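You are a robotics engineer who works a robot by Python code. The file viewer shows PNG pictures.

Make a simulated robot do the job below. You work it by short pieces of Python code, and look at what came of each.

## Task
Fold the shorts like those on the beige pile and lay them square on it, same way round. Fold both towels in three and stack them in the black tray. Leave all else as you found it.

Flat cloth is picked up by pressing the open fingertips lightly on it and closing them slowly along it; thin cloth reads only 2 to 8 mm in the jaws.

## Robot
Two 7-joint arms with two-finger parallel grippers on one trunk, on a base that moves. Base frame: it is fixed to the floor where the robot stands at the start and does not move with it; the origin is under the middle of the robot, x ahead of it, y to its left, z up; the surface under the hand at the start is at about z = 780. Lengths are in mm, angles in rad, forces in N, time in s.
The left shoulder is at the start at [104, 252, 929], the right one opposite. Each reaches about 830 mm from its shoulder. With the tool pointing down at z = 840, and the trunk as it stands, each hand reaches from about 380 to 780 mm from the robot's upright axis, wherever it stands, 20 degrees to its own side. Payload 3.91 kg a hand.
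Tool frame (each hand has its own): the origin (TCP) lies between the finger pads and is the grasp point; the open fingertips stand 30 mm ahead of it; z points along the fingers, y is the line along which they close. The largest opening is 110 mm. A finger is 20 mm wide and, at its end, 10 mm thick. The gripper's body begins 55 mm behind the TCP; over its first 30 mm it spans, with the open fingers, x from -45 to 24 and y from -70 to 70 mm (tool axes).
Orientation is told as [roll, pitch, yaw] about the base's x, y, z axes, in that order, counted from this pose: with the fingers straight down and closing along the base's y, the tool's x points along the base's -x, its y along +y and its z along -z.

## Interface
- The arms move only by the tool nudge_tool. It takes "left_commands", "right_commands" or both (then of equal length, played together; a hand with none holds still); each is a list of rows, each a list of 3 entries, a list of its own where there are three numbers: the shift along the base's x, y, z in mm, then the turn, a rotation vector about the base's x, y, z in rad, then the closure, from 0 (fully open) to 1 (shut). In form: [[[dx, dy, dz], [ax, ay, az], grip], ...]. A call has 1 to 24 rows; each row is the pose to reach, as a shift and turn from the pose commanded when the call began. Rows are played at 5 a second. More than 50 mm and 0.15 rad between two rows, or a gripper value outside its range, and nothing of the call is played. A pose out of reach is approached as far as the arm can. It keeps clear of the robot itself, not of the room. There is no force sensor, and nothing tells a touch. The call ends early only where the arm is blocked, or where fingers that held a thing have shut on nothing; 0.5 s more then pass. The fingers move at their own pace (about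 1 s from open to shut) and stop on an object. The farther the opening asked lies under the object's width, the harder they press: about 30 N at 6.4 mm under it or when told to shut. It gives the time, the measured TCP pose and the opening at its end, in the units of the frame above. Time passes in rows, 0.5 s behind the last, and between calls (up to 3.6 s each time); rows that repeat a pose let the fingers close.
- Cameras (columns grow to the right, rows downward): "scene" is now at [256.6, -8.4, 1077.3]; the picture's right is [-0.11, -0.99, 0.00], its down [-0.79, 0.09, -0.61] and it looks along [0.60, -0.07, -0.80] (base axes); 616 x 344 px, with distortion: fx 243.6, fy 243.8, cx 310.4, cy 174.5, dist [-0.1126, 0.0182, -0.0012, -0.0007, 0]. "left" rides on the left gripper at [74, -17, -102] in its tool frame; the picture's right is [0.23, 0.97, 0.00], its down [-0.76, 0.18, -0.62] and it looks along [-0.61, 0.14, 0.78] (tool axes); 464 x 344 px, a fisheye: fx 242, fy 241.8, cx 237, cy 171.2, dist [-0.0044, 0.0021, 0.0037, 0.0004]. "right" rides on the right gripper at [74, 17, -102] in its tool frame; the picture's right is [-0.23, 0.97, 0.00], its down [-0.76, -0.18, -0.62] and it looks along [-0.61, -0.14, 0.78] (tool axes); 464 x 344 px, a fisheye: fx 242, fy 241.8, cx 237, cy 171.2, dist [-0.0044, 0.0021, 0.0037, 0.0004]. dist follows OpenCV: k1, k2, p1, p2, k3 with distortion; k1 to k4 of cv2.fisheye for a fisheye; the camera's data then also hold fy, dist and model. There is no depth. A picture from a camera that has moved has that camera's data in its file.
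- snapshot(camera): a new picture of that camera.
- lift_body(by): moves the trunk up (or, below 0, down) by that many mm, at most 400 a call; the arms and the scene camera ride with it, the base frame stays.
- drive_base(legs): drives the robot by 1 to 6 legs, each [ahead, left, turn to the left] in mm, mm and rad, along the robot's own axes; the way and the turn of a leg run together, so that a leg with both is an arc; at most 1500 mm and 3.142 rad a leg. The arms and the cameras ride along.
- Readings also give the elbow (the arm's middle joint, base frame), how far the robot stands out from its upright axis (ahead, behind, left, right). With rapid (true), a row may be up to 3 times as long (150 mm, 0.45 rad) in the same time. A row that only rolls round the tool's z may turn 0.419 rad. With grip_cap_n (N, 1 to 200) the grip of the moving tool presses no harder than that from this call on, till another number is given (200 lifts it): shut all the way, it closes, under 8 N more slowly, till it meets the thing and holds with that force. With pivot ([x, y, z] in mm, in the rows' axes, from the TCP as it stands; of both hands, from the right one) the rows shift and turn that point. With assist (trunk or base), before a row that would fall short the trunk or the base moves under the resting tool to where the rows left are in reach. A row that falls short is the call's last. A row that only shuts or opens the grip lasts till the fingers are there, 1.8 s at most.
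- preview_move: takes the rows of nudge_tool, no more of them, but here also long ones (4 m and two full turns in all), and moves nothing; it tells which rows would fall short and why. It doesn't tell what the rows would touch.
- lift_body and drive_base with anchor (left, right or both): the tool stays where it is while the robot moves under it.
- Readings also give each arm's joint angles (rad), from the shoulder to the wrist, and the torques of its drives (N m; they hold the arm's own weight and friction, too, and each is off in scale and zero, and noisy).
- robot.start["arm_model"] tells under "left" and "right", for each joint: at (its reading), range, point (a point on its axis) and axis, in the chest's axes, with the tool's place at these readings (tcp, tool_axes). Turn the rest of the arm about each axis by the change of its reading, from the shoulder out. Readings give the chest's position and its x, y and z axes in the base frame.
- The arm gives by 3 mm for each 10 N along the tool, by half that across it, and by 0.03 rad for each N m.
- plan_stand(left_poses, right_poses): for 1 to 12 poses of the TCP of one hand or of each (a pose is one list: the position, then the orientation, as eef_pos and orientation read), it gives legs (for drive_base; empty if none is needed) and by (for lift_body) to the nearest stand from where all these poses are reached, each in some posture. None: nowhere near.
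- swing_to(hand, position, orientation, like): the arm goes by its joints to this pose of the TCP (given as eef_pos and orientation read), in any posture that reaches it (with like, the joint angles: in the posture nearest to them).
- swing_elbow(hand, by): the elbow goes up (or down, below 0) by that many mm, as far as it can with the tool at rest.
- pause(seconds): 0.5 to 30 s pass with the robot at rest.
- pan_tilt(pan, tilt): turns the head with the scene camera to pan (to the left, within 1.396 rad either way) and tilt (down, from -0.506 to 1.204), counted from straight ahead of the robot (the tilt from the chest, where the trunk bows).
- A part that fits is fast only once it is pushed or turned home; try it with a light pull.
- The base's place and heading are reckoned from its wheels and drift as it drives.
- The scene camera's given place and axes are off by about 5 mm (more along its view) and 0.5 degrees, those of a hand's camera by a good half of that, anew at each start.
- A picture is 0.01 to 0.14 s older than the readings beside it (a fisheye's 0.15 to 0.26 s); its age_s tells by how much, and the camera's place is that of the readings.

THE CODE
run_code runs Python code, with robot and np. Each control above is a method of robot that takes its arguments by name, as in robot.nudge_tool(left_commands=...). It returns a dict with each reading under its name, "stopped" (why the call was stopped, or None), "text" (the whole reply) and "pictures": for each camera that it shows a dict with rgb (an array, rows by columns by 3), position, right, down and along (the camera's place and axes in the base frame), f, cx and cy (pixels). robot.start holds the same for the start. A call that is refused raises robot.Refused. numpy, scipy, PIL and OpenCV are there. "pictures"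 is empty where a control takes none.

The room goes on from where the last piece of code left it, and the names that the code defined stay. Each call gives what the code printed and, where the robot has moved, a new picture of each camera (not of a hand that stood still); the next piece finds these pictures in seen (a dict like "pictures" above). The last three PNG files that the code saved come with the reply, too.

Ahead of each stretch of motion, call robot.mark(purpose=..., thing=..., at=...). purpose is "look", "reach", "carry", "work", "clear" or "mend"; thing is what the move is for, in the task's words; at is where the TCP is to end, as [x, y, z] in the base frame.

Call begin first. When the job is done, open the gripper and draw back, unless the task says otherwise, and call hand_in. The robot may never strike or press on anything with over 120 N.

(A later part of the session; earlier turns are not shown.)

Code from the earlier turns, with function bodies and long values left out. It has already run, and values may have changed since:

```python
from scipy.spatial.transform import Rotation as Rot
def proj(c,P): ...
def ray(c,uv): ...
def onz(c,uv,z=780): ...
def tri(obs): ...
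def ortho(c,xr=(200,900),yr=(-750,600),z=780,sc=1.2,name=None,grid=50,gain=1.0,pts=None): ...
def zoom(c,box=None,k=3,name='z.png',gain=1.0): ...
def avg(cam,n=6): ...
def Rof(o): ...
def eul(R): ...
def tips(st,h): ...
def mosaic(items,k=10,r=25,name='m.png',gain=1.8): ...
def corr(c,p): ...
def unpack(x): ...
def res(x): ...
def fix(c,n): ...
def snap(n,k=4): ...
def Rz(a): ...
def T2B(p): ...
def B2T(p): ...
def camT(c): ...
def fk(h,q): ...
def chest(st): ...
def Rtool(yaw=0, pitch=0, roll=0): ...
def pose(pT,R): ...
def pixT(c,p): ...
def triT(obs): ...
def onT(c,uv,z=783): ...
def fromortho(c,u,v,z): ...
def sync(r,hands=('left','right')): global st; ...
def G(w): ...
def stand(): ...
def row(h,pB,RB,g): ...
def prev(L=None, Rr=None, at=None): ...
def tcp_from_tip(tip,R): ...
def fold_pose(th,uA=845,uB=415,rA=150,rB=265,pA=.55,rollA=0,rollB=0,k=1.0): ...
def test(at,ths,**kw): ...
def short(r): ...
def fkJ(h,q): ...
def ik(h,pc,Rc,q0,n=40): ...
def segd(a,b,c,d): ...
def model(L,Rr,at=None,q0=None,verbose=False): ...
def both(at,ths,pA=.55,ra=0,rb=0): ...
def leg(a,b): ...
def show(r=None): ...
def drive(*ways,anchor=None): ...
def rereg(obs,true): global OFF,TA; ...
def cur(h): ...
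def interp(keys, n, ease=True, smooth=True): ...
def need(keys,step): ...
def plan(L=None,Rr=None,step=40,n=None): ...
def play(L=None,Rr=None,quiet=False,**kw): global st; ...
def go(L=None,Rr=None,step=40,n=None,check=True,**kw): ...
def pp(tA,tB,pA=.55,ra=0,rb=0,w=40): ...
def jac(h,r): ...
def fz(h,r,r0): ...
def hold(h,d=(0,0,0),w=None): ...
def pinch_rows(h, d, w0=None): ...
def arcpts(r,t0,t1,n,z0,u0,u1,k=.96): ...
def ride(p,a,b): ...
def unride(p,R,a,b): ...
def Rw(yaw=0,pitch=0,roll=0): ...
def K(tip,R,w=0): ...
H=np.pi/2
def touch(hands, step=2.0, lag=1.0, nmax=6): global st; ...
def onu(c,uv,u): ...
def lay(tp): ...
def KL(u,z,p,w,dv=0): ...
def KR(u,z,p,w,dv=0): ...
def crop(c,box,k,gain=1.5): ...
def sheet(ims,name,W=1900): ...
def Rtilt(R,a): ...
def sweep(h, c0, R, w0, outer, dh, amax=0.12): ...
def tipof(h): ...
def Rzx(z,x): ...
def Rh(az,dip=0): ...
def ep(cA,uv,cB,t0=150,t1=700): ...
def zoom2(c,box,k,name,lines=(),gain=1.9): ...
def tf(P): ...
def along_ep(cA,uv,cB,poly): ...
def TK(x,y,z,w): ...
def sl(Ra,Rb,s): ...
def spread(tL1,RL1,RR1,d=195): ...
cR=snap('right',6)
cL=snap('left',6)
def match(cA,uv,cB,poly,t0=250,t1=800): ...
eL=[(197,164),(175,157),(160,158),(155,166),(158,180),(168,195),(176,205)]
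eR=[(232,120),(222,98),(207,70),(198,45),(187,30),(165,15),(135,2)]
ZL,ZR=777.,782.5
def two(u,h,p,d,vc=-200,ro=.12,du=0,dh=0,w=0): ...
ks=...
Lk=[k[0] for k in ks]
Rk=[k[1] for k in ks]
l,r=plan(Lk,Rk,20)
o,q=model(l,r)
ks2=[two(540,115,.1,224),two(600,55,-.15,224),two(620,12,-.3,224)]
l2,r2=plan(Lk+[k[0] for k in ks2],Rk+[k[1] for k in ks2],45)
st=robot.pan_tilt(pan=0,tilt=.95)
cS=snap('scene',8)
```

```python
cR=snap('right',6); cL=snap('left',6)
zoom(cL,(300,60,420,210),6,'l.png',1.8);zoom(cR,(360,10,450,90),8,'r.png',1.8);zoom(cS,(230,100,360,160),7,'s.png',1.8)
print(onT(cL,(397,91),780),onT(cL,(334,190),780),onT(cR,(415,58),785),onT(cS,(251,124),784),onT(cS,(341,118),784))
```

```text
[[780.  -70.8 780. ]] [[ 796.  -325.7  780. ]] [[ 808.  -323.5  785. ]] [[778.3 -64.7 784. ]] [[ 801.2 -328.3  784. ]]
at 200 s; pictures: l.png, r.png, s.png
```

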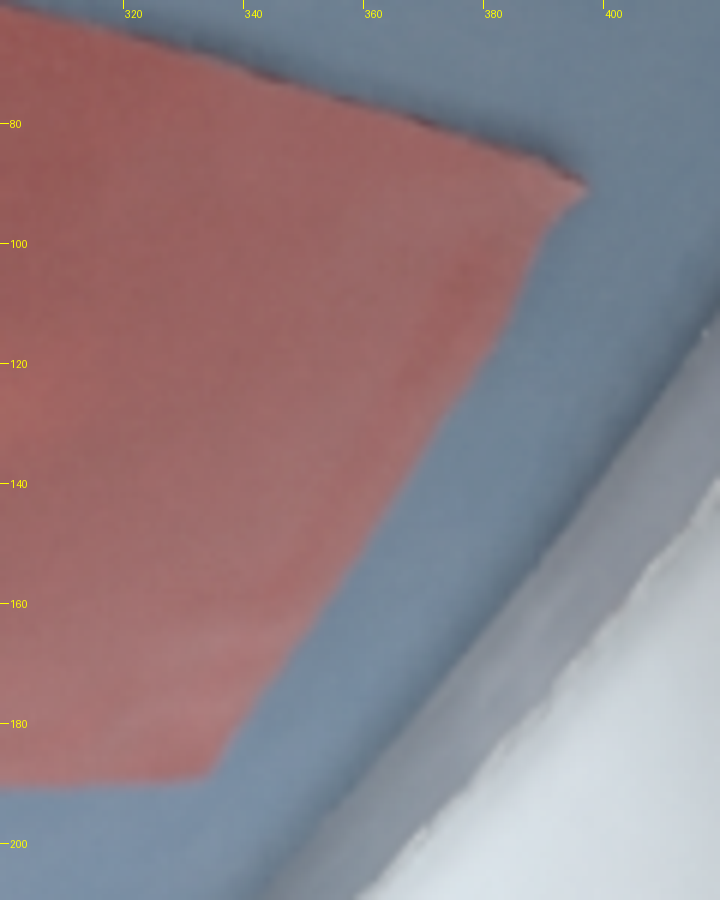

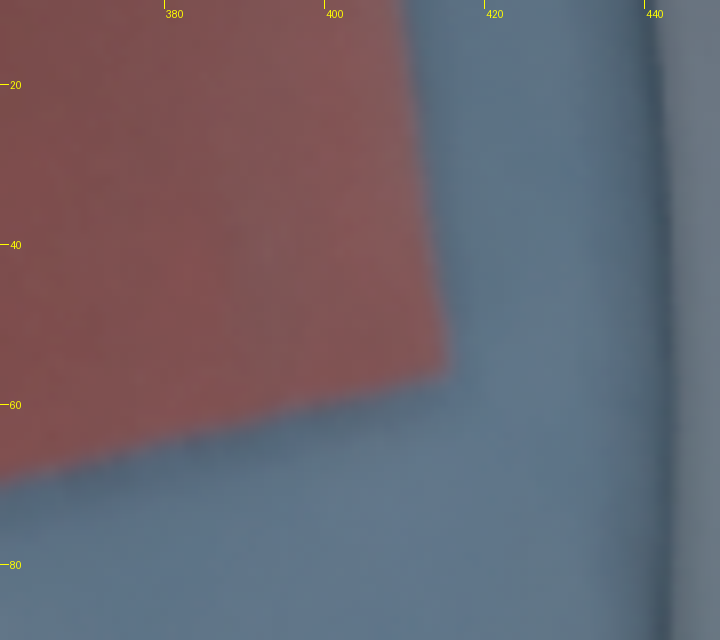

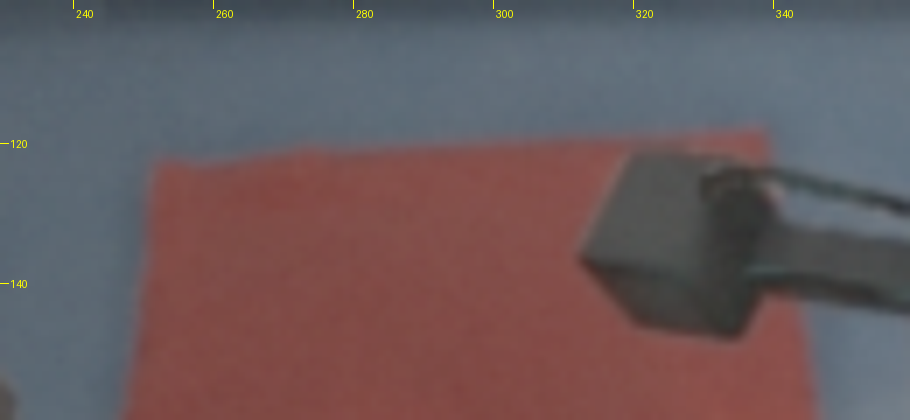

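```python
def pair(uL,vL,uR,vR,h,p,ro=.1,w=0,ya=0,hR=None):
    return K((uL,vL,ZL+h),Rw(-H+ya,p,-ro),w),K((uR,vR,ZR+(h if hR is None else hR)),Rw(-H+ya,p,ro),w)
def unz(ks): return [k[0] for k in ks],[k[1] for k in ks]
ks=[pair(515,-90,522,-318,126,.1,ya=.02,hR=133),pair(563,-90,579,-321,97,-.1,.08,ya=.04,hR=105),pair(594,-89,617,-322,52,-.27,.06,ya=.05,hR=58),pair(603,-89,630,-322,14,-.35,.06,ya=.05)]
Lk,Rk=unz(ks)
robot.mark(purpose='work',thing='red towel: fold the first third',at=list(T2B(Rk[-1][0])))
r=go(Lk,Rk,step=18)
cS=snap('scene',6)
ortho(camT(cS),(400,900),(-420,20),786,2,'o.png',50,1.8)
```

```text
left T [613.  -89.7 820.6] cmd [613.3 -87.3 819.1] z [-0.34 -0.06 -0.94] w 2.7 elbow [ 432.  101. 1046.] tq [21.77, 1.92, 5.63, 1.45, 0.22, -0.22, 0.01] q [1.85, 0.319, -1.539, 1.031, 1.686, -1.658, -0.815]
right T [ 639.7 -325.1  824.6] cmd [ 640.3 -323.7  824.6] z [-0.34  0.05 -0.94] w 2.6 elbow [ 441. -475. 1078.] tq [22.69, 0.52, 4.53, -1.69, 0.33, 0.36, -0.11] q [1.984, 0.073, -1.885, 0.684, -1.134, 1.569, -1.077]
stand [  47.949 -220.527   -0.008] stopped None t 203.7 chest z 1125.5
at 204 s; pictures: scene, right, left, o.png
```

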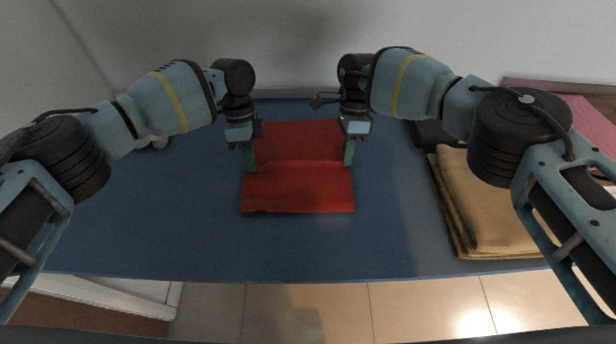

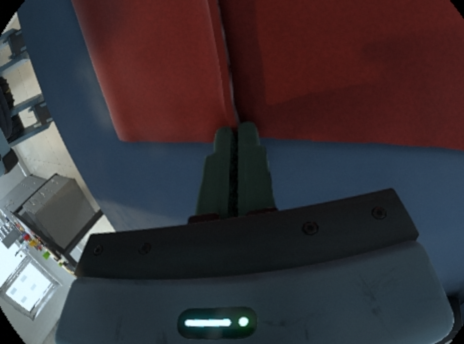

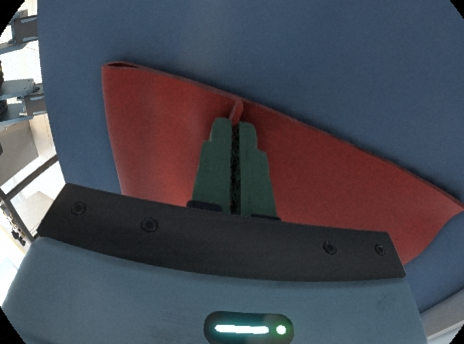

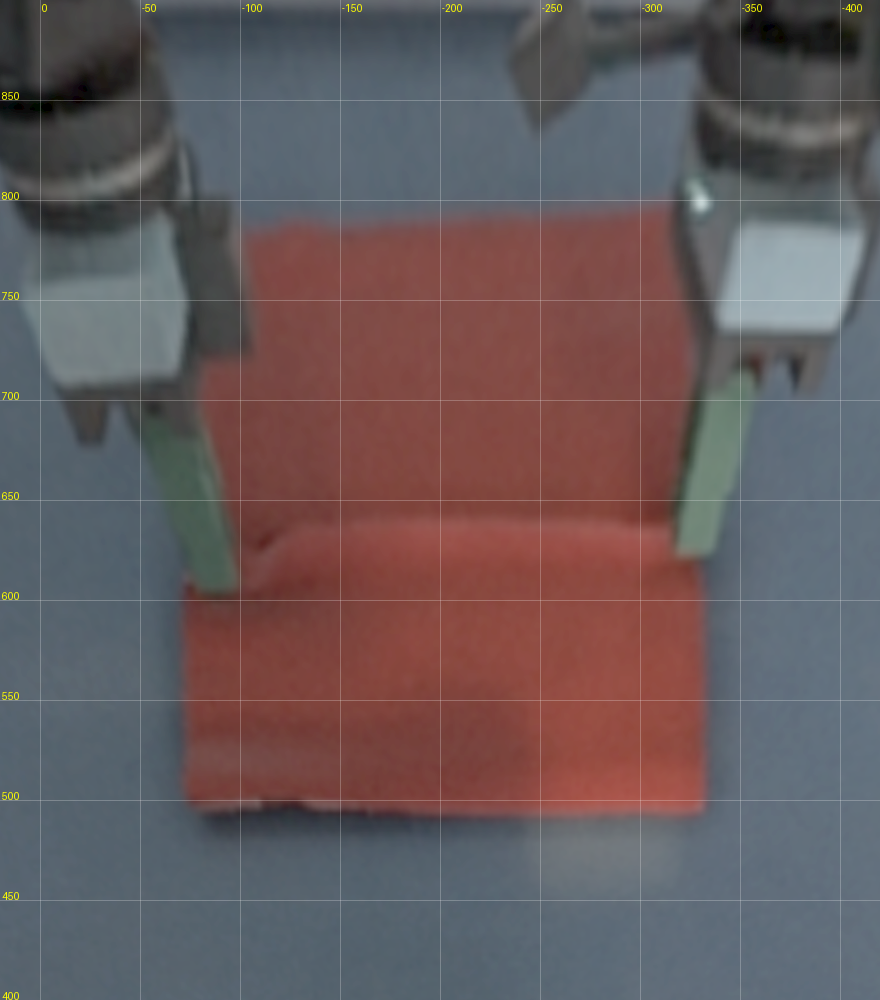

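```python
for p in (-.04,.1):
    ks=[pair(680,-88,690,-310,50,-.1,.03,36,.06),pair(768,-88,787,-302,3,p,0,36,.08)]
    l,r=plan(*unz(ks),50);o,q=model(l,r);print(p,short(prev(l,r)),o,q)
for p in (.3,.45,.6):
    ks=[pair(600,-88,600,-310,80,0,.03,0,.06),pair(510,-94,510,-310,18,p,.1,0,0)]
    l,r=plan(*unz(ks),50);o,q=model(l,r);print(p,short(prev(l,r)),o[-1],q)
print(robot.start['arm_model']['left']['range'])
```

```text
-0.04 l:row 4, 5 (row 4: the arm is stretched | r:row 3, 4, 5 (row 3: the arm is stretched [(232, 0, 0, 97), (225, 0, 0, 86), (222, 0, 14, 41), (226, 17, 48, 28), (231, 40, 74, 28)] {'left': array([ 1.8892, -0.1292, -1.5727,  0.0649,  1.5469, -1.4146, -1.2844]), 'right': array([ 1.912 , -0.2221, -1.9115,  0.0649, -1.2161,  1.4033, -1.3732])}
0.1 l:row 5 (row 5: the arm is stretched | r:row 4, 5 (row 4: the arm is stretched [(232, 0, 0, 98), (225, 0, 0, 86), (221, 0, 2, 59), (221, 0, 26, 28), (225, 12, 46, 28)] {'left': array([ 1.885 ,  0.007 , -1.5864,  0.3649,  1.4817, -1.2947, -1.1083]), 'right': array([ 1.9546, -0.0981, -1.9424,  0.3649, -1.2896,  1.227 , -1.1993])}
0.3 ok (222, 0, 0, 224) {'left': array([ 1.8367,  0.7269, -1.6762,  2.1267,  0.9903, -1.3158, -0.062 ]), 'right': array([ 2.272 ,  0.438 , -2.1464,  2.0601, -1.9975,  0.9879,  0.2103])}
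0.45 ok (221, 0, 0, 227) {'left': array([ 1.8166,  0.7366, -1.7231,  2.2131,  0.7666, -1.335 ,  0.065 ]), 'right': array([ 2.2634,  0.4204, -2.1835,  2.1459, -2.2486,  1.0591,  0.4249])}
0.6 ok (221, 0, 0, 227) {'left': array([ 1.7837,  0.7343, -1.7761,  2.277 ,  0.5319, -1.3828,  0.1768]), 'right': array([ 2.2299,  0.3937, -2.2164,  2.2096, -2.4746,  1.1834,  0.5951])}
[[-1.15192, 2.96706], [-0.40143, 2.56563], [-2.56563, 2.56563], [0.03491, 2.51327], [-2.86234, 2.86234], [-2.00713, 2.00713], [-3.00197, 3.00197]]
at 204 s; pictures: scene
```

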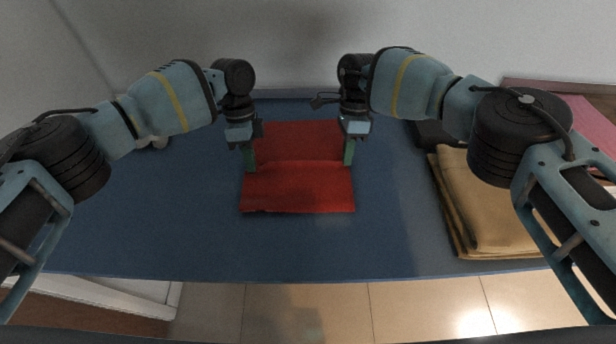

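```python
print(chest(st)); print(chest(robot.start))
st0=dict(st)
def model_c(L,Rr,cz,at=None):
    # chest as at the start, shifted in height
    global st
    keep=st;cp,cR=chest(st);at=at or stand()
    q={h:st[h+'_joint angles'] for h in('left','right')}
    cpT=Rz(at[2])@np.array(cz,float)+[at[0],at[1],0];x,y,hd=st['robot x, y, heading'];cRT=Rz(at[2])@Rz(-hd)@cR;out=[]
    for l,r in zip(L,Rr):
        er={}
        for h,(p,R,w) in(('left',l),('right',r)): q[h],er[h],pts,pp=ik(h,cRT.T@(np.array(p)-cpT),cRT.T@R,q[h])
        out.append((round(er['left']),round(er['right']),q['left'][3].round(2),q['right'][3].round(2)))
    return out
x,y,hd=st['robot x, y, heading'];cpl=Rz(-hd)@(chest(st)[0]-[x,y,0]);print(cpl)
ks=[pair(680,-88,690,-310,50,-.1,.03,36,.06),pair(768,-88,787,-302,3,-.04,0,36,.08),pair(640,-88,650,-305,130,.1,0,36,.04),pair(510,-94,510,-310,18,.5,.1,0,0)]
for dz in (0,-100,-190):
  for ub in (48,100,122):
    print(dz,ub,model_c(*unz(ks),cpl+[0,0,dz],(ub,-215,0)))
```

```text
(array([ 139.4, -205. , 1125.5]), array([[ 0.8654, -0.1717,  0.4707],
       [ 0.151 ,  0.9851,  0.0818],
       [-0.4778,  0.0003,  0.8785]]))
(array([ 89. ,   0.1, 941.6]), array([[ 0.7704,  0.    ,  0.6376],
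       [ 0.    ,  1.    ,  0.    ],
       [-0.6376,  0.    ,  0.7704]]))
[  45.4787   -2.9635 1125.5   ]
0 48 [(0, 0, np.float64(0.87), np.float64(0.67)), (41, 71, np.float64(0.36), np.float64(0.07)), (0, 886, np.float64(1.44), np.float64(0.06)), (0, 1373, np.float64(2.22), np.float64(0.06))]
0 100 [(0, 0, np.float64(1.25), np.float64(1.12)), (0, 23, np.float64(0.49), np.float64(0.06)), (0, 1262, np.float64(1.69), np.float64(0.06)), (0, 1208, np.float64(2.38), np.float64(0.06))]
0 122 [(0, 0, np.float64(1.37), np.float64(1.26)), (0, 1, np.float64(0.79), np.float64(0.19)), (0, 1259, np.float64(1.78), np.float64(0.06)), (0, 1057, np.float64(2.44), np.float64(0.06))]
-100 48 [(0, 0, np.float64(0.9), np.float64(0.7)), (31, 62, np.float64(0.36), np.float64(0.1)), (0, 833, np.float64(1.38), np.float64(0.06)), (0, 1448, np.float64(2.31), np.float64(0.06))]
-100 100 [(0, 0, np.float64(1.27), np.float64(1.14)), (0, 14, np.float64(0.66), np.float64(0.06)), (0, 1303, np.float64(1.63), np.float64(0.06)), (0, 1146, np.float64(2.48), np.float64(0.06))]
-100 122 [(0, 0, np.float64(1.39), np.float64(1.27)), (0, 0, np.float64(0.89), np.float64(0.52)), (0, 0, np.float64(1.72), np.float64(1.61)), (29, 4, np.float64(2.48), np.float64(2.48))]
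-190 48 [(1, 0, np.float64(0.8), np.float64(0.53)), (35, 65, np.float64(0.36), np.float64(0.06)), (0, 506, np.float64(1.23), np.float64(0.06)), (0, 1358, np.float64(2.3), np.float64(0.06))]
-190 100 [(0, 0, np.float64(1.2), np.float64(1.05)), (1, 17, np.float64(0.6), np.float64(0.4)), (1, 0, np.float64(1.49), np.float64(1.36)), (0, 0, np.float64(2.46), np.float64(2.4))]
-190 122 [(0, 0, np.float64(1.32), np.float64(1.19)), (0, 0, np.float64(0.85), np.float64(0.42)), (0, 0, np.float64(1.59), np.float64(1.47)), (19, 0, np.float64(2.48), np.float64(2.47))]
at 204 s; pictures: none, as the robot has not moved
```

```python
S1=(121,-200,0.0);S0=stand()
def back(k): # pose wanted after the drive -> pose to take now
    return (ride(k[0],S1,S0),Rz(S0[2]-S1[2])@k[1],k[2])
pre=pair(757,-88,775,-303,50,.06,.04,36,.07)
rel=[pair(604,-89,631,-322,14,-.35,.06,18,.05)]
play(*unz(rel),quiet=True)
ks=[pair(618,-92,643,-322,36,-.3,.06,26,.05),(back(pre[0]),back(pre[1]))]
Lk,Rk=unz(ks)
robot.mark(purpose='reach',thing='red towel, far corners',at=list(T2B(pre[1][0])))
r=go(Lk,Rk,step=25,quiet=True)
if r: drive(S1)
```

```text
[[72.97204499217037, 20.805771965917994, 0.007623771543664282]]
left T [755.4 -87.2 857. ] cmd [755.4 -87.2 857. ] z [ 0.06 -0.04 -1.  ] w 34.7 elbow [ 509.  120. 1075.] tq [23.68, 1.41, 6.85, 1.03, 0.21, -0.04, -0.11] q [1.936, 0.302, -1.559, 1.1, 1.454, -1.419, -0.7]
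right T [ 773.4 -305.   861.7] cmd [ 773.4 -305.   861.7] z [ 0.06  0.04 -1.  ] w 34.5 elbow [ 516. -488. 1120.] tq [23.32, 0.14, 6.22, -2.23, 0.14, 0.07, -0.12] q [2.107, 0.183, -1.918, 0.935, -1.339, 1.248, -0.923]
stand [ 119.789 -201.559   -0.003] stopped None t 207.9 chest z 1126.7
at 208 s; pictures: scene, right, left
```

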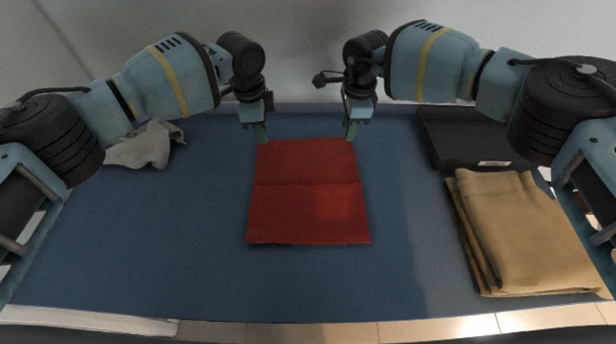

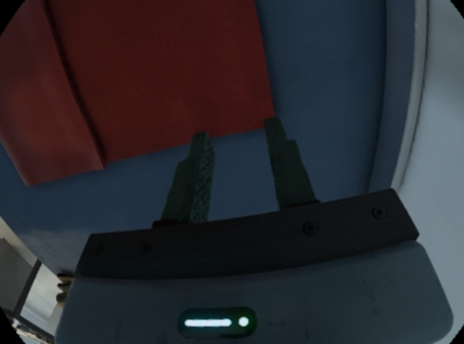

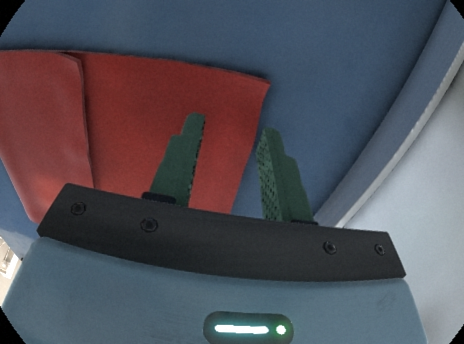

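```python
cS=snap('scene',6);cR=snap('right',6); cL=snap('left',6)
ortho(camT(cS),(450,850),(-400,0),786,2,'o.png',50,1.8)
ortho(camT(cL),(450,850),(-250,0),780,2.4,'l.png',50,1.8)
ortho(camT(cR),(450,850),(-400,-150),785.5,2.4,'r.png',50,1.8)
```

```text
at 208 s; pictures: o.png, l.png, r.png
```

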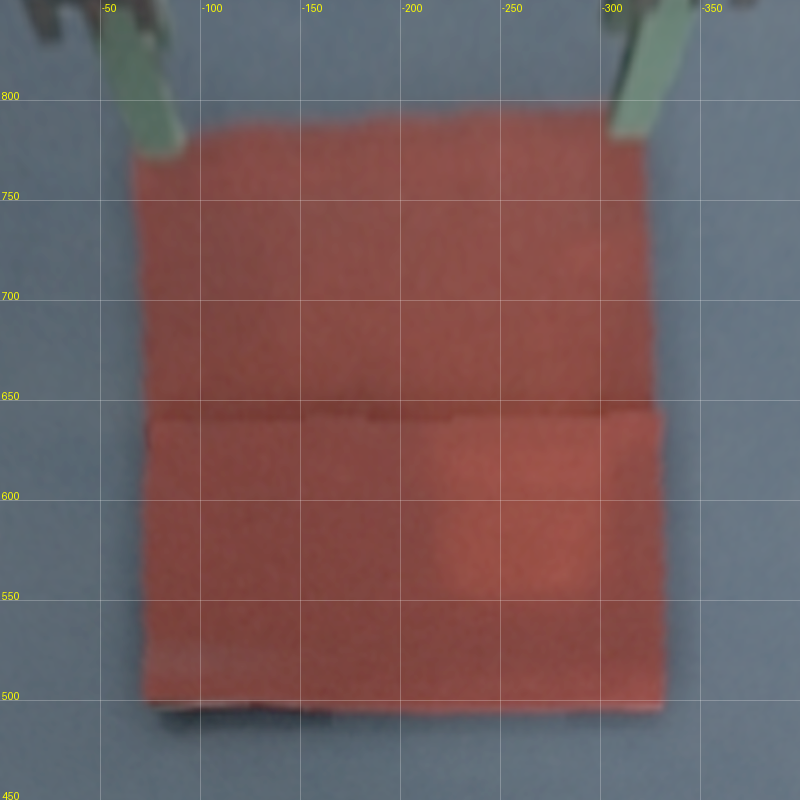

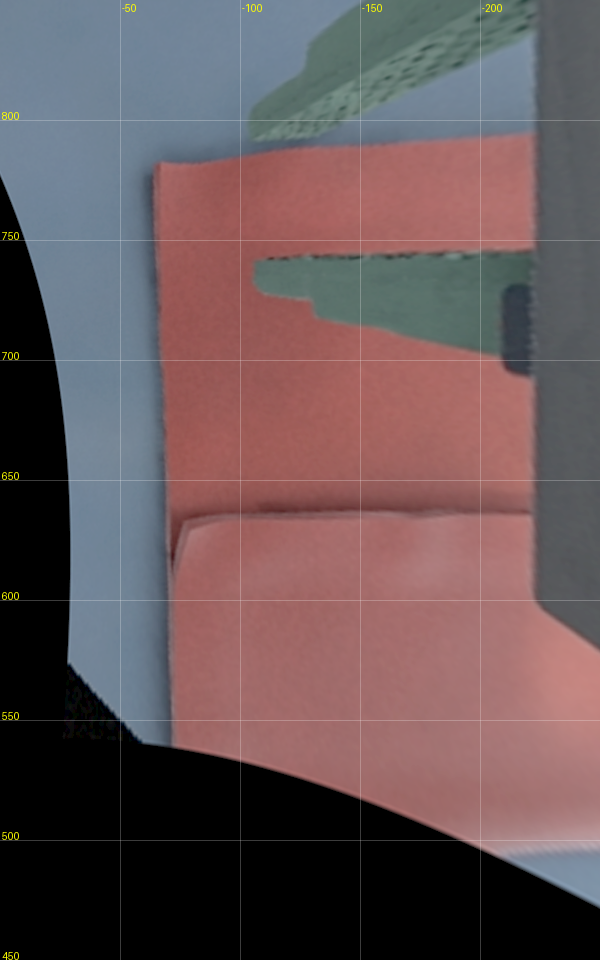

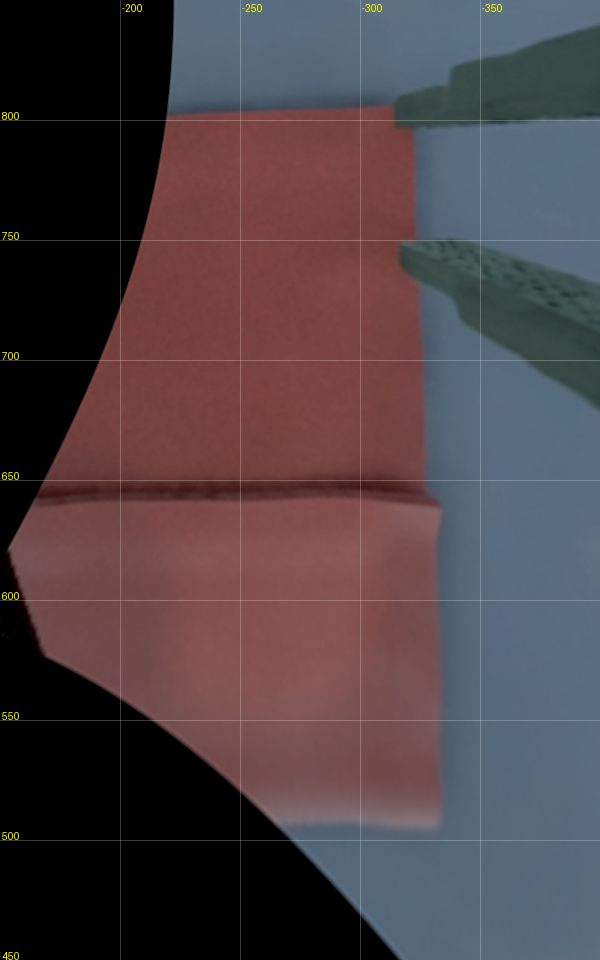

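```python
Rg=Rw(-H+.07,0,0);Rgt=Rtilt(Rg,2/48)
gL=np.array([768.,-84,776.5]);gR=np.array([791.,-301,781.5])
Lk=[K(gL+[-1,0,14],Rgt,38),K(gL,Rgt,38)];Rk=[K(gR+[-2,0,14],Rgt,38),K(gR,Rgt,38)]
robot.mark(purpose='reach',thing='red towel, far corners',at=list(T2B(Rk[-1][0])))
r=go(Lk,Rk,step=10)
```

```text
PREVIEW r:row 7 (row 7: the arm is stretched
at 208 s; pictures: scene
```

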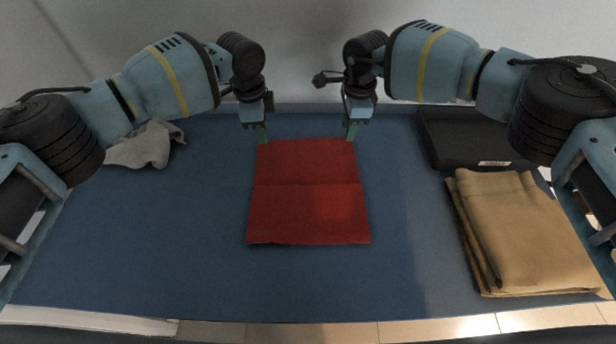

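```python
def lean(R,a): return R@Rot.from_euler('y',a).as_matrix()   # about the closing line
for ya,le in [(.07,.1),(.07,.18),(-.1,.12),(-.2,.12),(-.2,.2),(-.35,.15)]:
    R=Rtilt(lean(Rw(-H+ya,0,0),le),2/48)
    g=gR.copy();rows=[K(g+[0,0,14],R,38),K(g,R,38)]+sweep('right',g,lean(Rw(-H+ya,0,0),le),38,1,2)
    o,q=model([cur('left')]*2,rows[:2])
    print(ya,le,R[:,2].round(2),short(prev(None,rows)),o[-1],q['right'][3])
print(short(prev(Lk+sweep('left',gL,Rg,38,1,2),None)))
```

```text
0.07 0.1 [-0.05  0.1  -0.99] ok (223, 0, 0, 119) 0.29743359751059
0.07 0.18 [-0.05  0.18 -0.98] ok (227, 0, 0, 119) 0.3612101919556458
-0.1 0.12 [-0.03  0.12 -0.99] ok (225, 0, 1, 119) 0.4642128934542939
-0.2 0.12 [-0.02  0.13 -0.99] ok (225, 0, 0, 119) 0.5181495800783961
-0.2 0.2 [-0.    0.2  -0.98] ok (227, 0, 0, 119) 0.6151418957284626
-0.35 0.15 [ 0.01  0.15 -0.99] ok (226, 0, 0, 119) 0.6332588473970027
ok
at 208 s; pictures: scene
```

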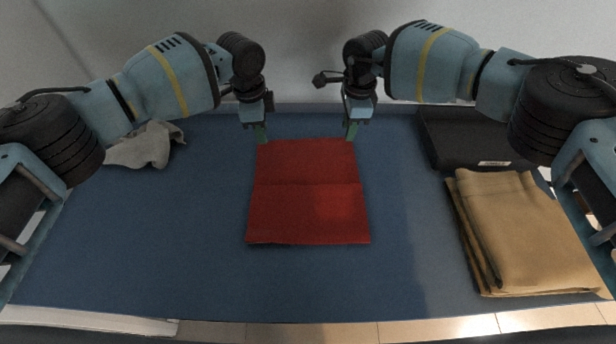

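```python
RgL=Rg;RgR=lean(Rw(-H-.1,0,0),.12)
gR=np.array([791.5,-302,782.])
Lk=[K(gL+[-1,0,14],Rtilt(RgL,2/48),38),K(gL,Rtilt(RgL,2/48),38)];Rk=[K(gR+[-2,0,14],Rtilt(RgR,2/48),38),K(gR,Rtilt(RgR,2/48),38)]
robot.mark(purpose='reach',thing='red towel, far corners',at=list(T2B(Rk[-1][0])))
r=go(Lk,Rk,step=10)
```

```text
left T [768.3 -83.7 808.4] cmd [769.2 -83.9 806.5] z [-0.04 -0.01 -1.  ] w 37.6 elbow [ 512.   68. 1050.] tq [23.1, 1.27, 4.76, 1.59, 0.19, -0.14, 0.04] q [1.862, 0.145, -1.557, 0.747, 1.475, -1.442, -0.895]
right T [ 791.2 -305.6  815.5] cmd [ 792.4 -305.7  811.8] z [-0.03  0.13 -0.99] w 37.6 elbow [ 514. -430. 1069.] tq [20.08, -0.36, 3.06, -1.78, 0.06, 0.22, -0.14] q [1.946, 0.016, -1.854, 0.466, -1.239, 1.311, -1.063]
stand [ 120.12  -201.417   -0.003] stopped None t 210.2 chest z 1126.9
at 210 s; pictures: scene, right, left
```

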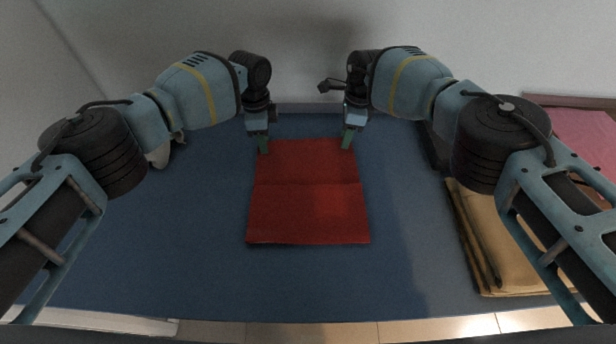

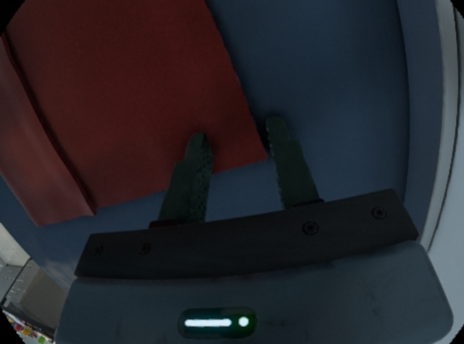

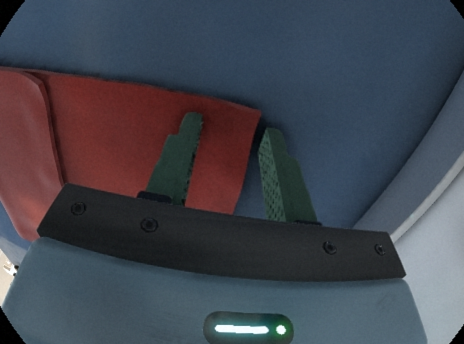

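```python
rl=sweep('left',gL,RgL,38,1,2);rr=sweep('right',gR+[0,0,1],RgR,38,1,2)
robot.mark(purpose='work',thing='red towel: pinch the far corners',at=list(T2B(rr[-1][0])))
play(rl,rr)
cR=snap('right',4); cL=snap('left',4)
zoom(cL,(160,60,320,220),5,'l.png',2);zoom(cR,(160,60,320,220),5,'r.png',2.2)
```

```text
left T [753.7 -84.9 808.5] cmd [754.4 -85.  806.4] z [-0.08 -0.01 -1.  ] w 4.2 elbow [ 511.   78. 1048.] tq [21.16, 0.87, 4.79, 1.65, 0.18, -0.11, -0.02] q [1.857, 0.178, -1.55, 0.826, 1.482, -1.475, -0.848]
right T [ 777.7 -304.3  815.8] cmd [ 777.6 -304.2  812.7] z [-0.07  0.13 -0.99] w 5.8 elbow [ 515. -448. 1074.] tq [19.93, 0.14, 3.69, -1.2, 0.21, 0.35, -0.08] q [1.962, 0.068, -1.854, 0.586, -1.236, 1.321, -1.005]
stand [ 120.12  -201.417   -0.003] stopped None t 211.8 chest z 1126.7
at 212 s; pictures: scene, right, left, l.png, r.png
```

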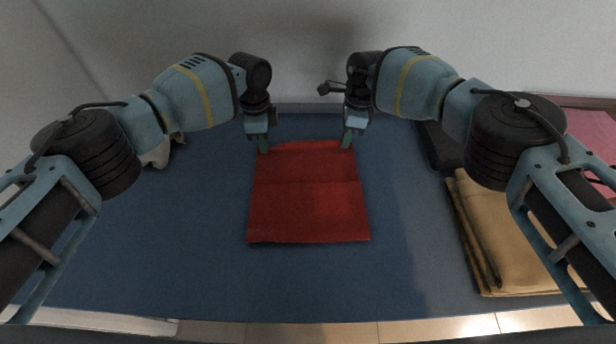

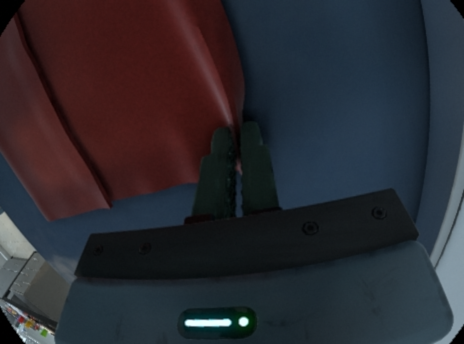

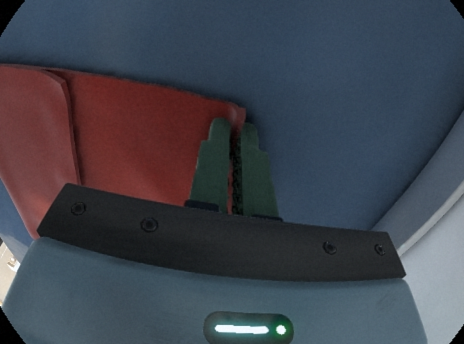

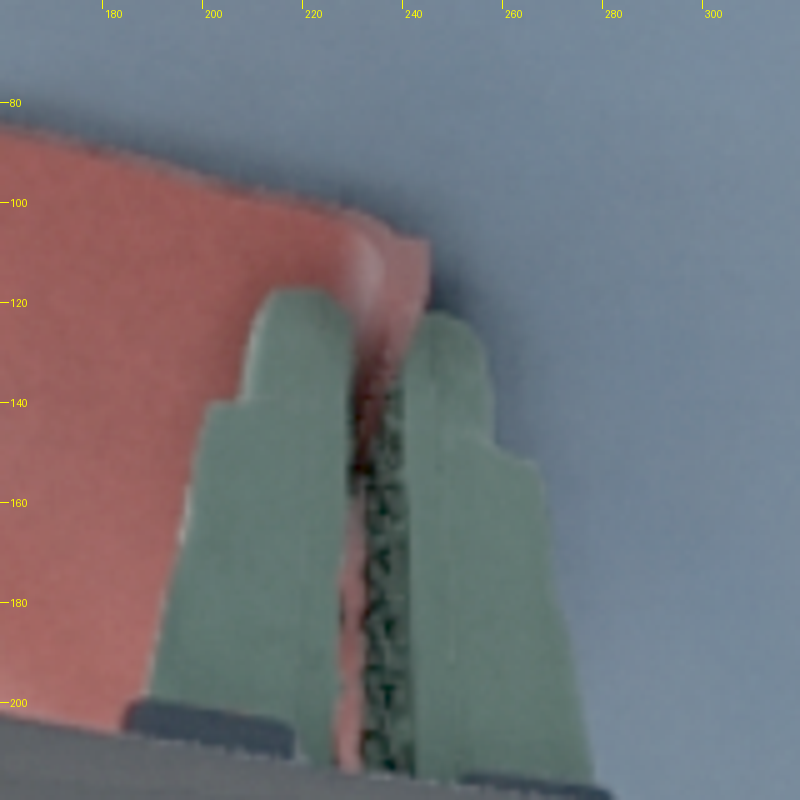

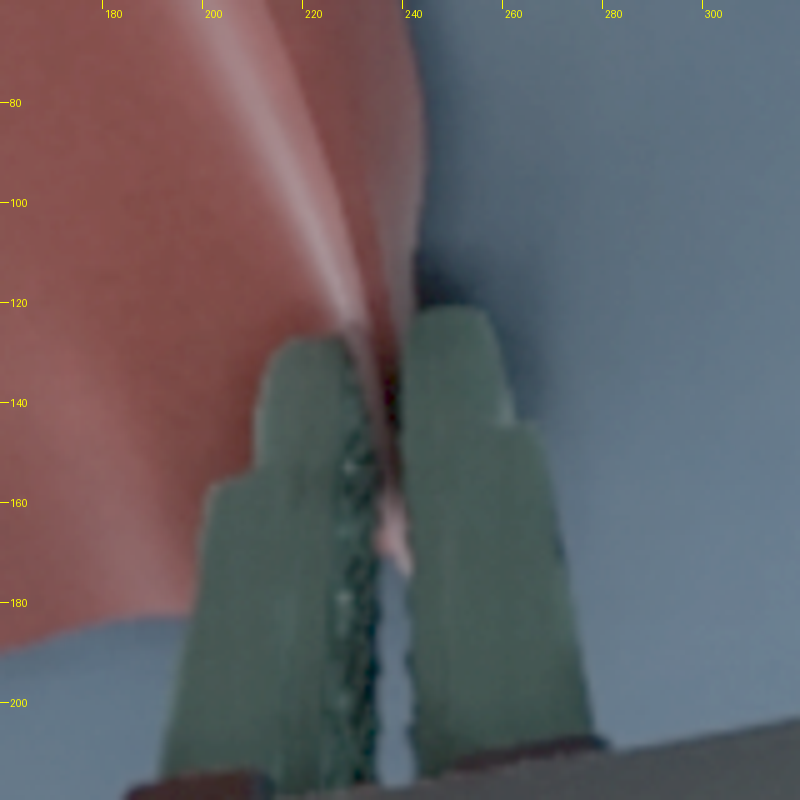

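```python
ks=[pair(741,-86,761,-301,38,-.02,.08,ya=0,hR=42),pair(698,-88,711,-303,84,.15,.1,hR=92),pair(642,-90,648,-306,98,.33,.1,hR=108),pair(587,-92,588,-309,79,.48,.1,hR=85),pair(553,-94,553,-310.5,44,.58,.08,hR=46),pair(543,-94,544,-310.5,18,.62,.06)]
Lk,Rk=unz(ks)
robot.mark(purpose='work',thing='red towel: fold the last third',at=list(T2B(Rk[-1][0])))
r=go(Lk,Rk,step=19)
cS=snap('scene',6);cR=snap('right',4); cL=snap('left',4)
ortho(camT(cS),(400,800),(-400,0),790,2,'o.png',50,1.8)
zoom(cL,(100,20,400,220),3,'l.png',2);zoom(cR,(100,20,400,220),3,'r.png',2.2)
```

```text
left T [525.3 -93.  819.9] cmd [525.6 -92.5 819.4] z [ 0.58 -0.05 -0.81] w 4.2 elbow [ 458.  218. 1024.] tq [15.61, 1.56, 6.2, 3.05, -0.33, -0.07, -0.13] q [1.763, 0.618, -1.822, 2.354, 0.478, -1.559, 0.286]
right T [ 526.3 -311.9  825.4] cmd [ 526.6 -312.   824.9] z [ 0.58  0.05 -0.81] w 5.6 elbow [ 493. -580. 1129.] tq [14.74, -0.24, 5.77, 1.49, -0.38, 0.5, -0.05] q [2.162, 0.459, -2.204, 2.358, -2.557, 1.358, 0.621]
stand [ 120.12  -201.417   -0.003] stopped None t 216.9 chest z 1126.5
at 217 s; pictures: scene, right, left, o.png, l.png, r.png
```

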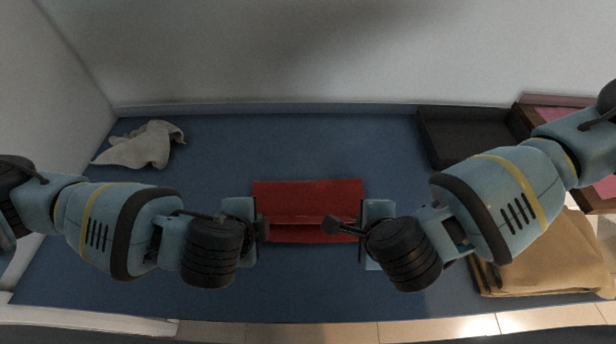

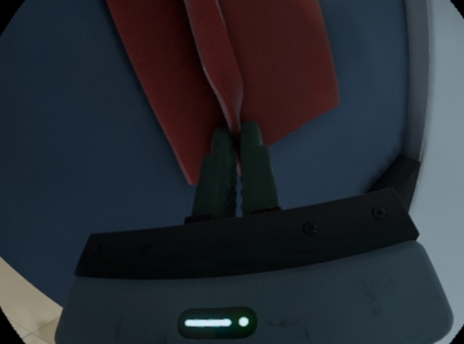

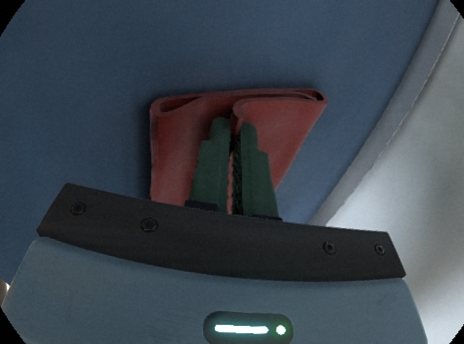

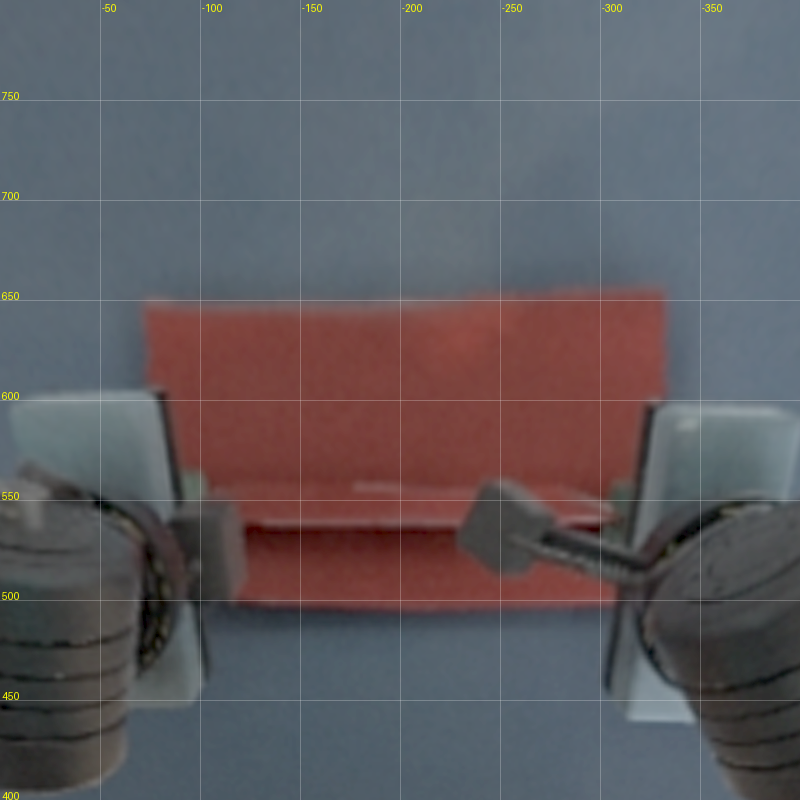

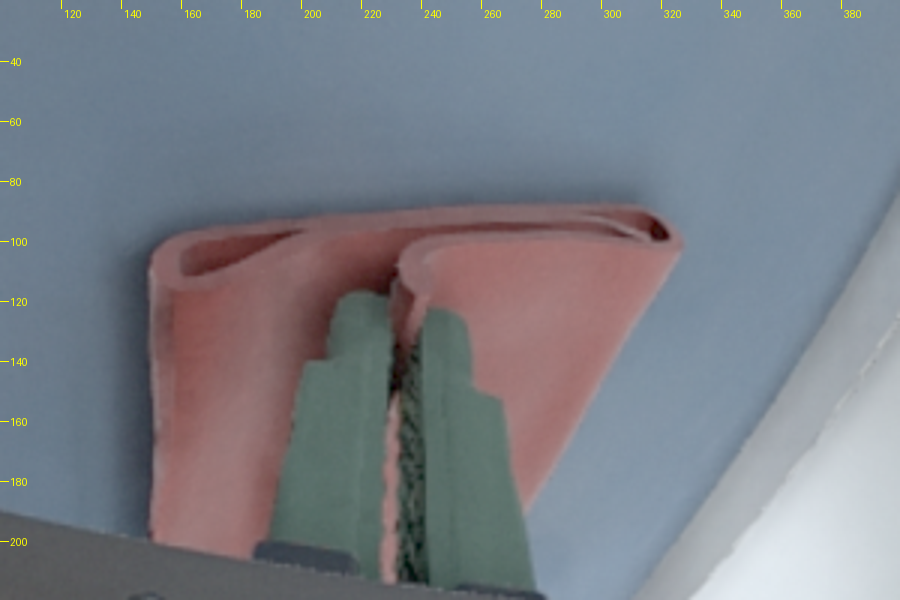

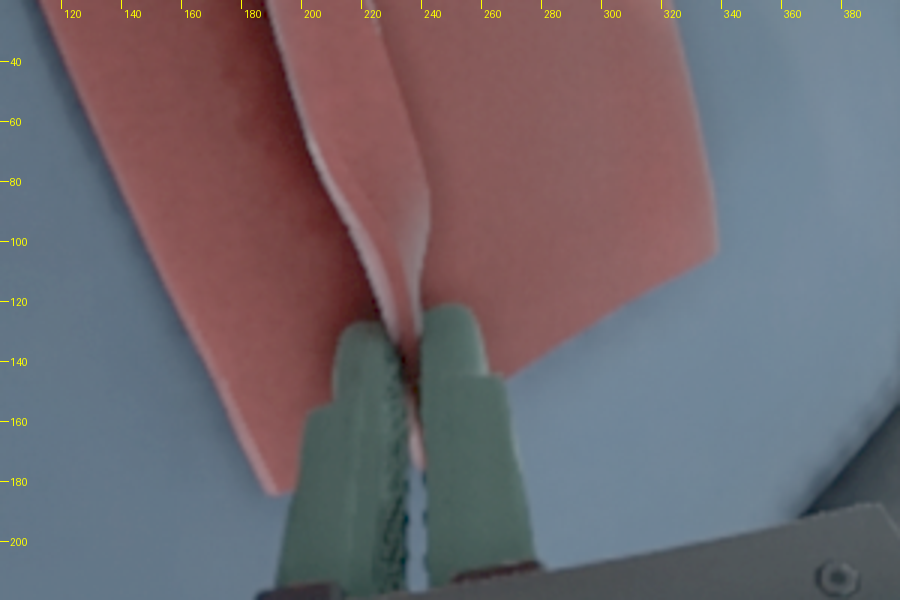

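```python
def far_fixed(u,v,z,p,ro,w):
    R=Rw(-H,p,ro);return K(np.array([u,v,z])-R[:,1]*w/2,R,w)
ps=[(.56,14,545,22),(.46,24,545,26),(.34,34,546,29),(.22,44,547,31),(.1,52,548,32)]
rl=[far_fixed(u,-94,ZL+h,p,-.05,w) for p,w,u,h in ps];rr=[far_fixed(u+2,-310.5,ZR+h,p,.05,w) for p,w,u,h in ps]
for p,w,u,h in ps: print(h-(w+10)*np.sin(p))
```

```text
9.251531249898798
10.905764363172327
14.326567945804166
19.215600353633057
25.810328167896653
at 217 s; pictures: none, as the robot has not moved
```

```python
ps=[(.57,12,545,24),(.46,22,545,28),(.34,33,546,31),(.22,44,547,32),(.1,52,548,33)]
rl=[far_fixed(u,-94,ZL+h,p,-.05,w) for p,w,u,h in ps];rr=[far_fixed(u+2,-310.5,ZR+h,p,.05,w) for p,w,u,h in ps]
robot.mark(purpose='clear',thing='red towel',at=list(T2B(rr[-1][0])))
play(rl,rr)
cS=snap('scene',6);cR=snap('right',4); cL=snap('left',4)
ortho(camT(cS),(400,800),(-400,0),790,2,'o.png',50,1.8)
zoom(cL,(100,20,400,220),3,'l.png',2);zoom(cR,(100,20,400,220),3,'r.png',2.2)
```

```text
left T [518.5 -93.4 838.2] cmd [519.1 -92.6 837.2] z [ 0.1  -0.05 -0.99] w 52.0 elbow [ 465.  221. 1053.] tq [17.06, 2.04, 7.13, 2.26, 0.18, 0.15, -0.1] q [1.848, 0.63, -1.639, 2.166, 1.213, -1.457, -0.005]
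right T [ 520.6 -311.5  843. ] cmd [ 521.1 -311.9  842.7] z [ 0.1   0.05 -0.99] w 51.7 elbow [ 481. -597. 1168.] tq [16.57, 0.4, 6.94, -0.03, -0.06, 0.1, -0.03] q [2.286, 0.518, -2.1, 2.162, -1.761, 1.075, 0.091]
stand [ 120.12  -201.417   -0.003] stopped None t 218.4 chest z 1126.8
at 218 s; pictures: scene, right, left, o.png, l.png, r.png
```

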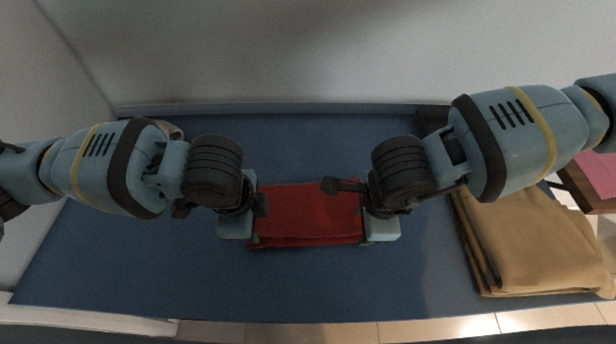

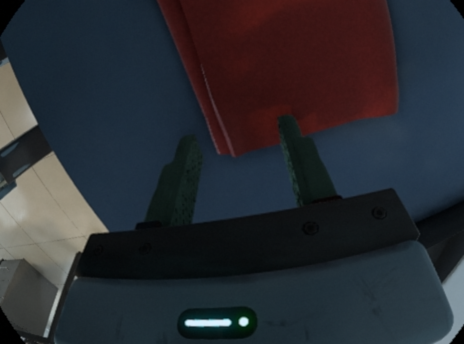

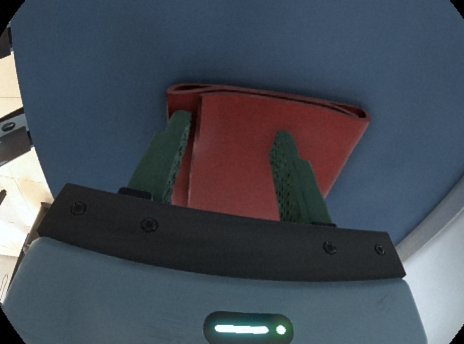

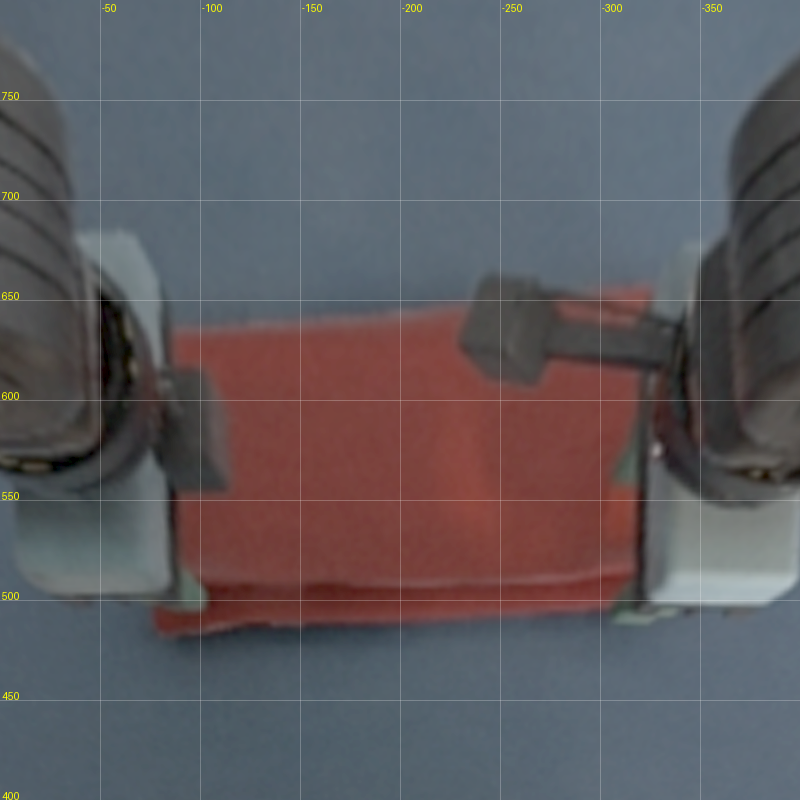

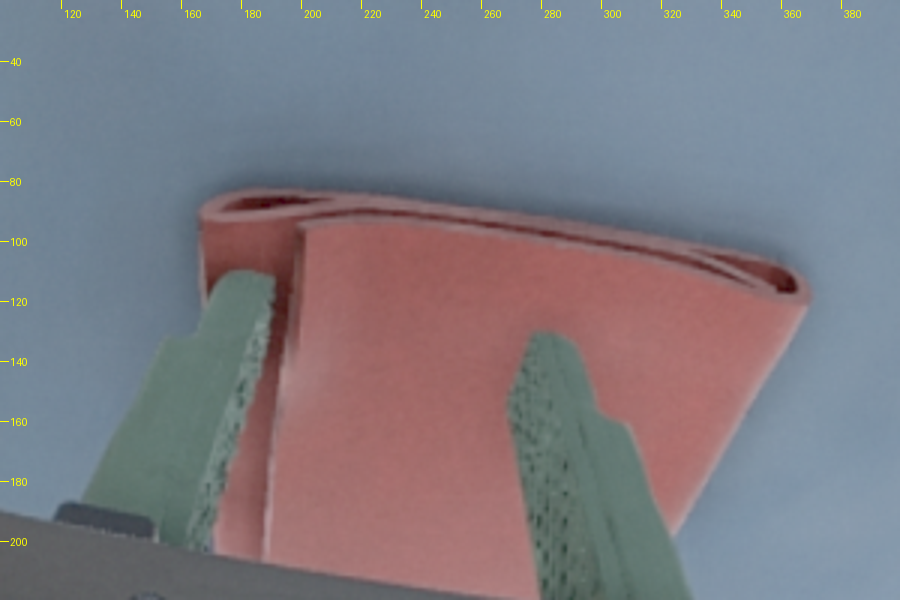

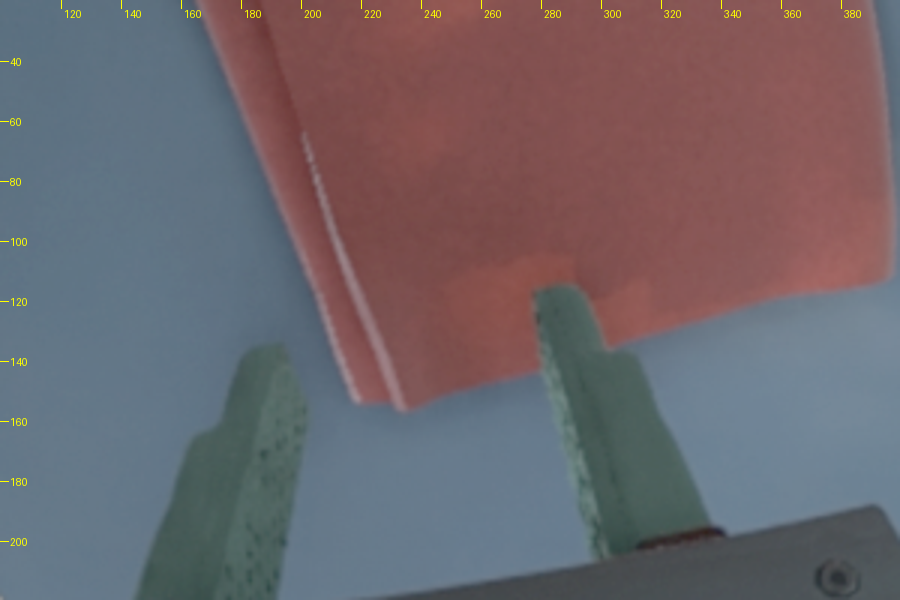

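```python
ortho(camT(cL),(440,700),(-220,-20),786,3.5,'l.png',20,1.8)
ortho(camT(cR),(440,700),(-380,-180),791,3.5,'r.png',20,1.8)
ortho(camT(cS),(620,920),(-900,-480),829,2.2,'o.png',50,2.2)
```

```text
at 218 s; pictures: l.png, r.png, o.png
```

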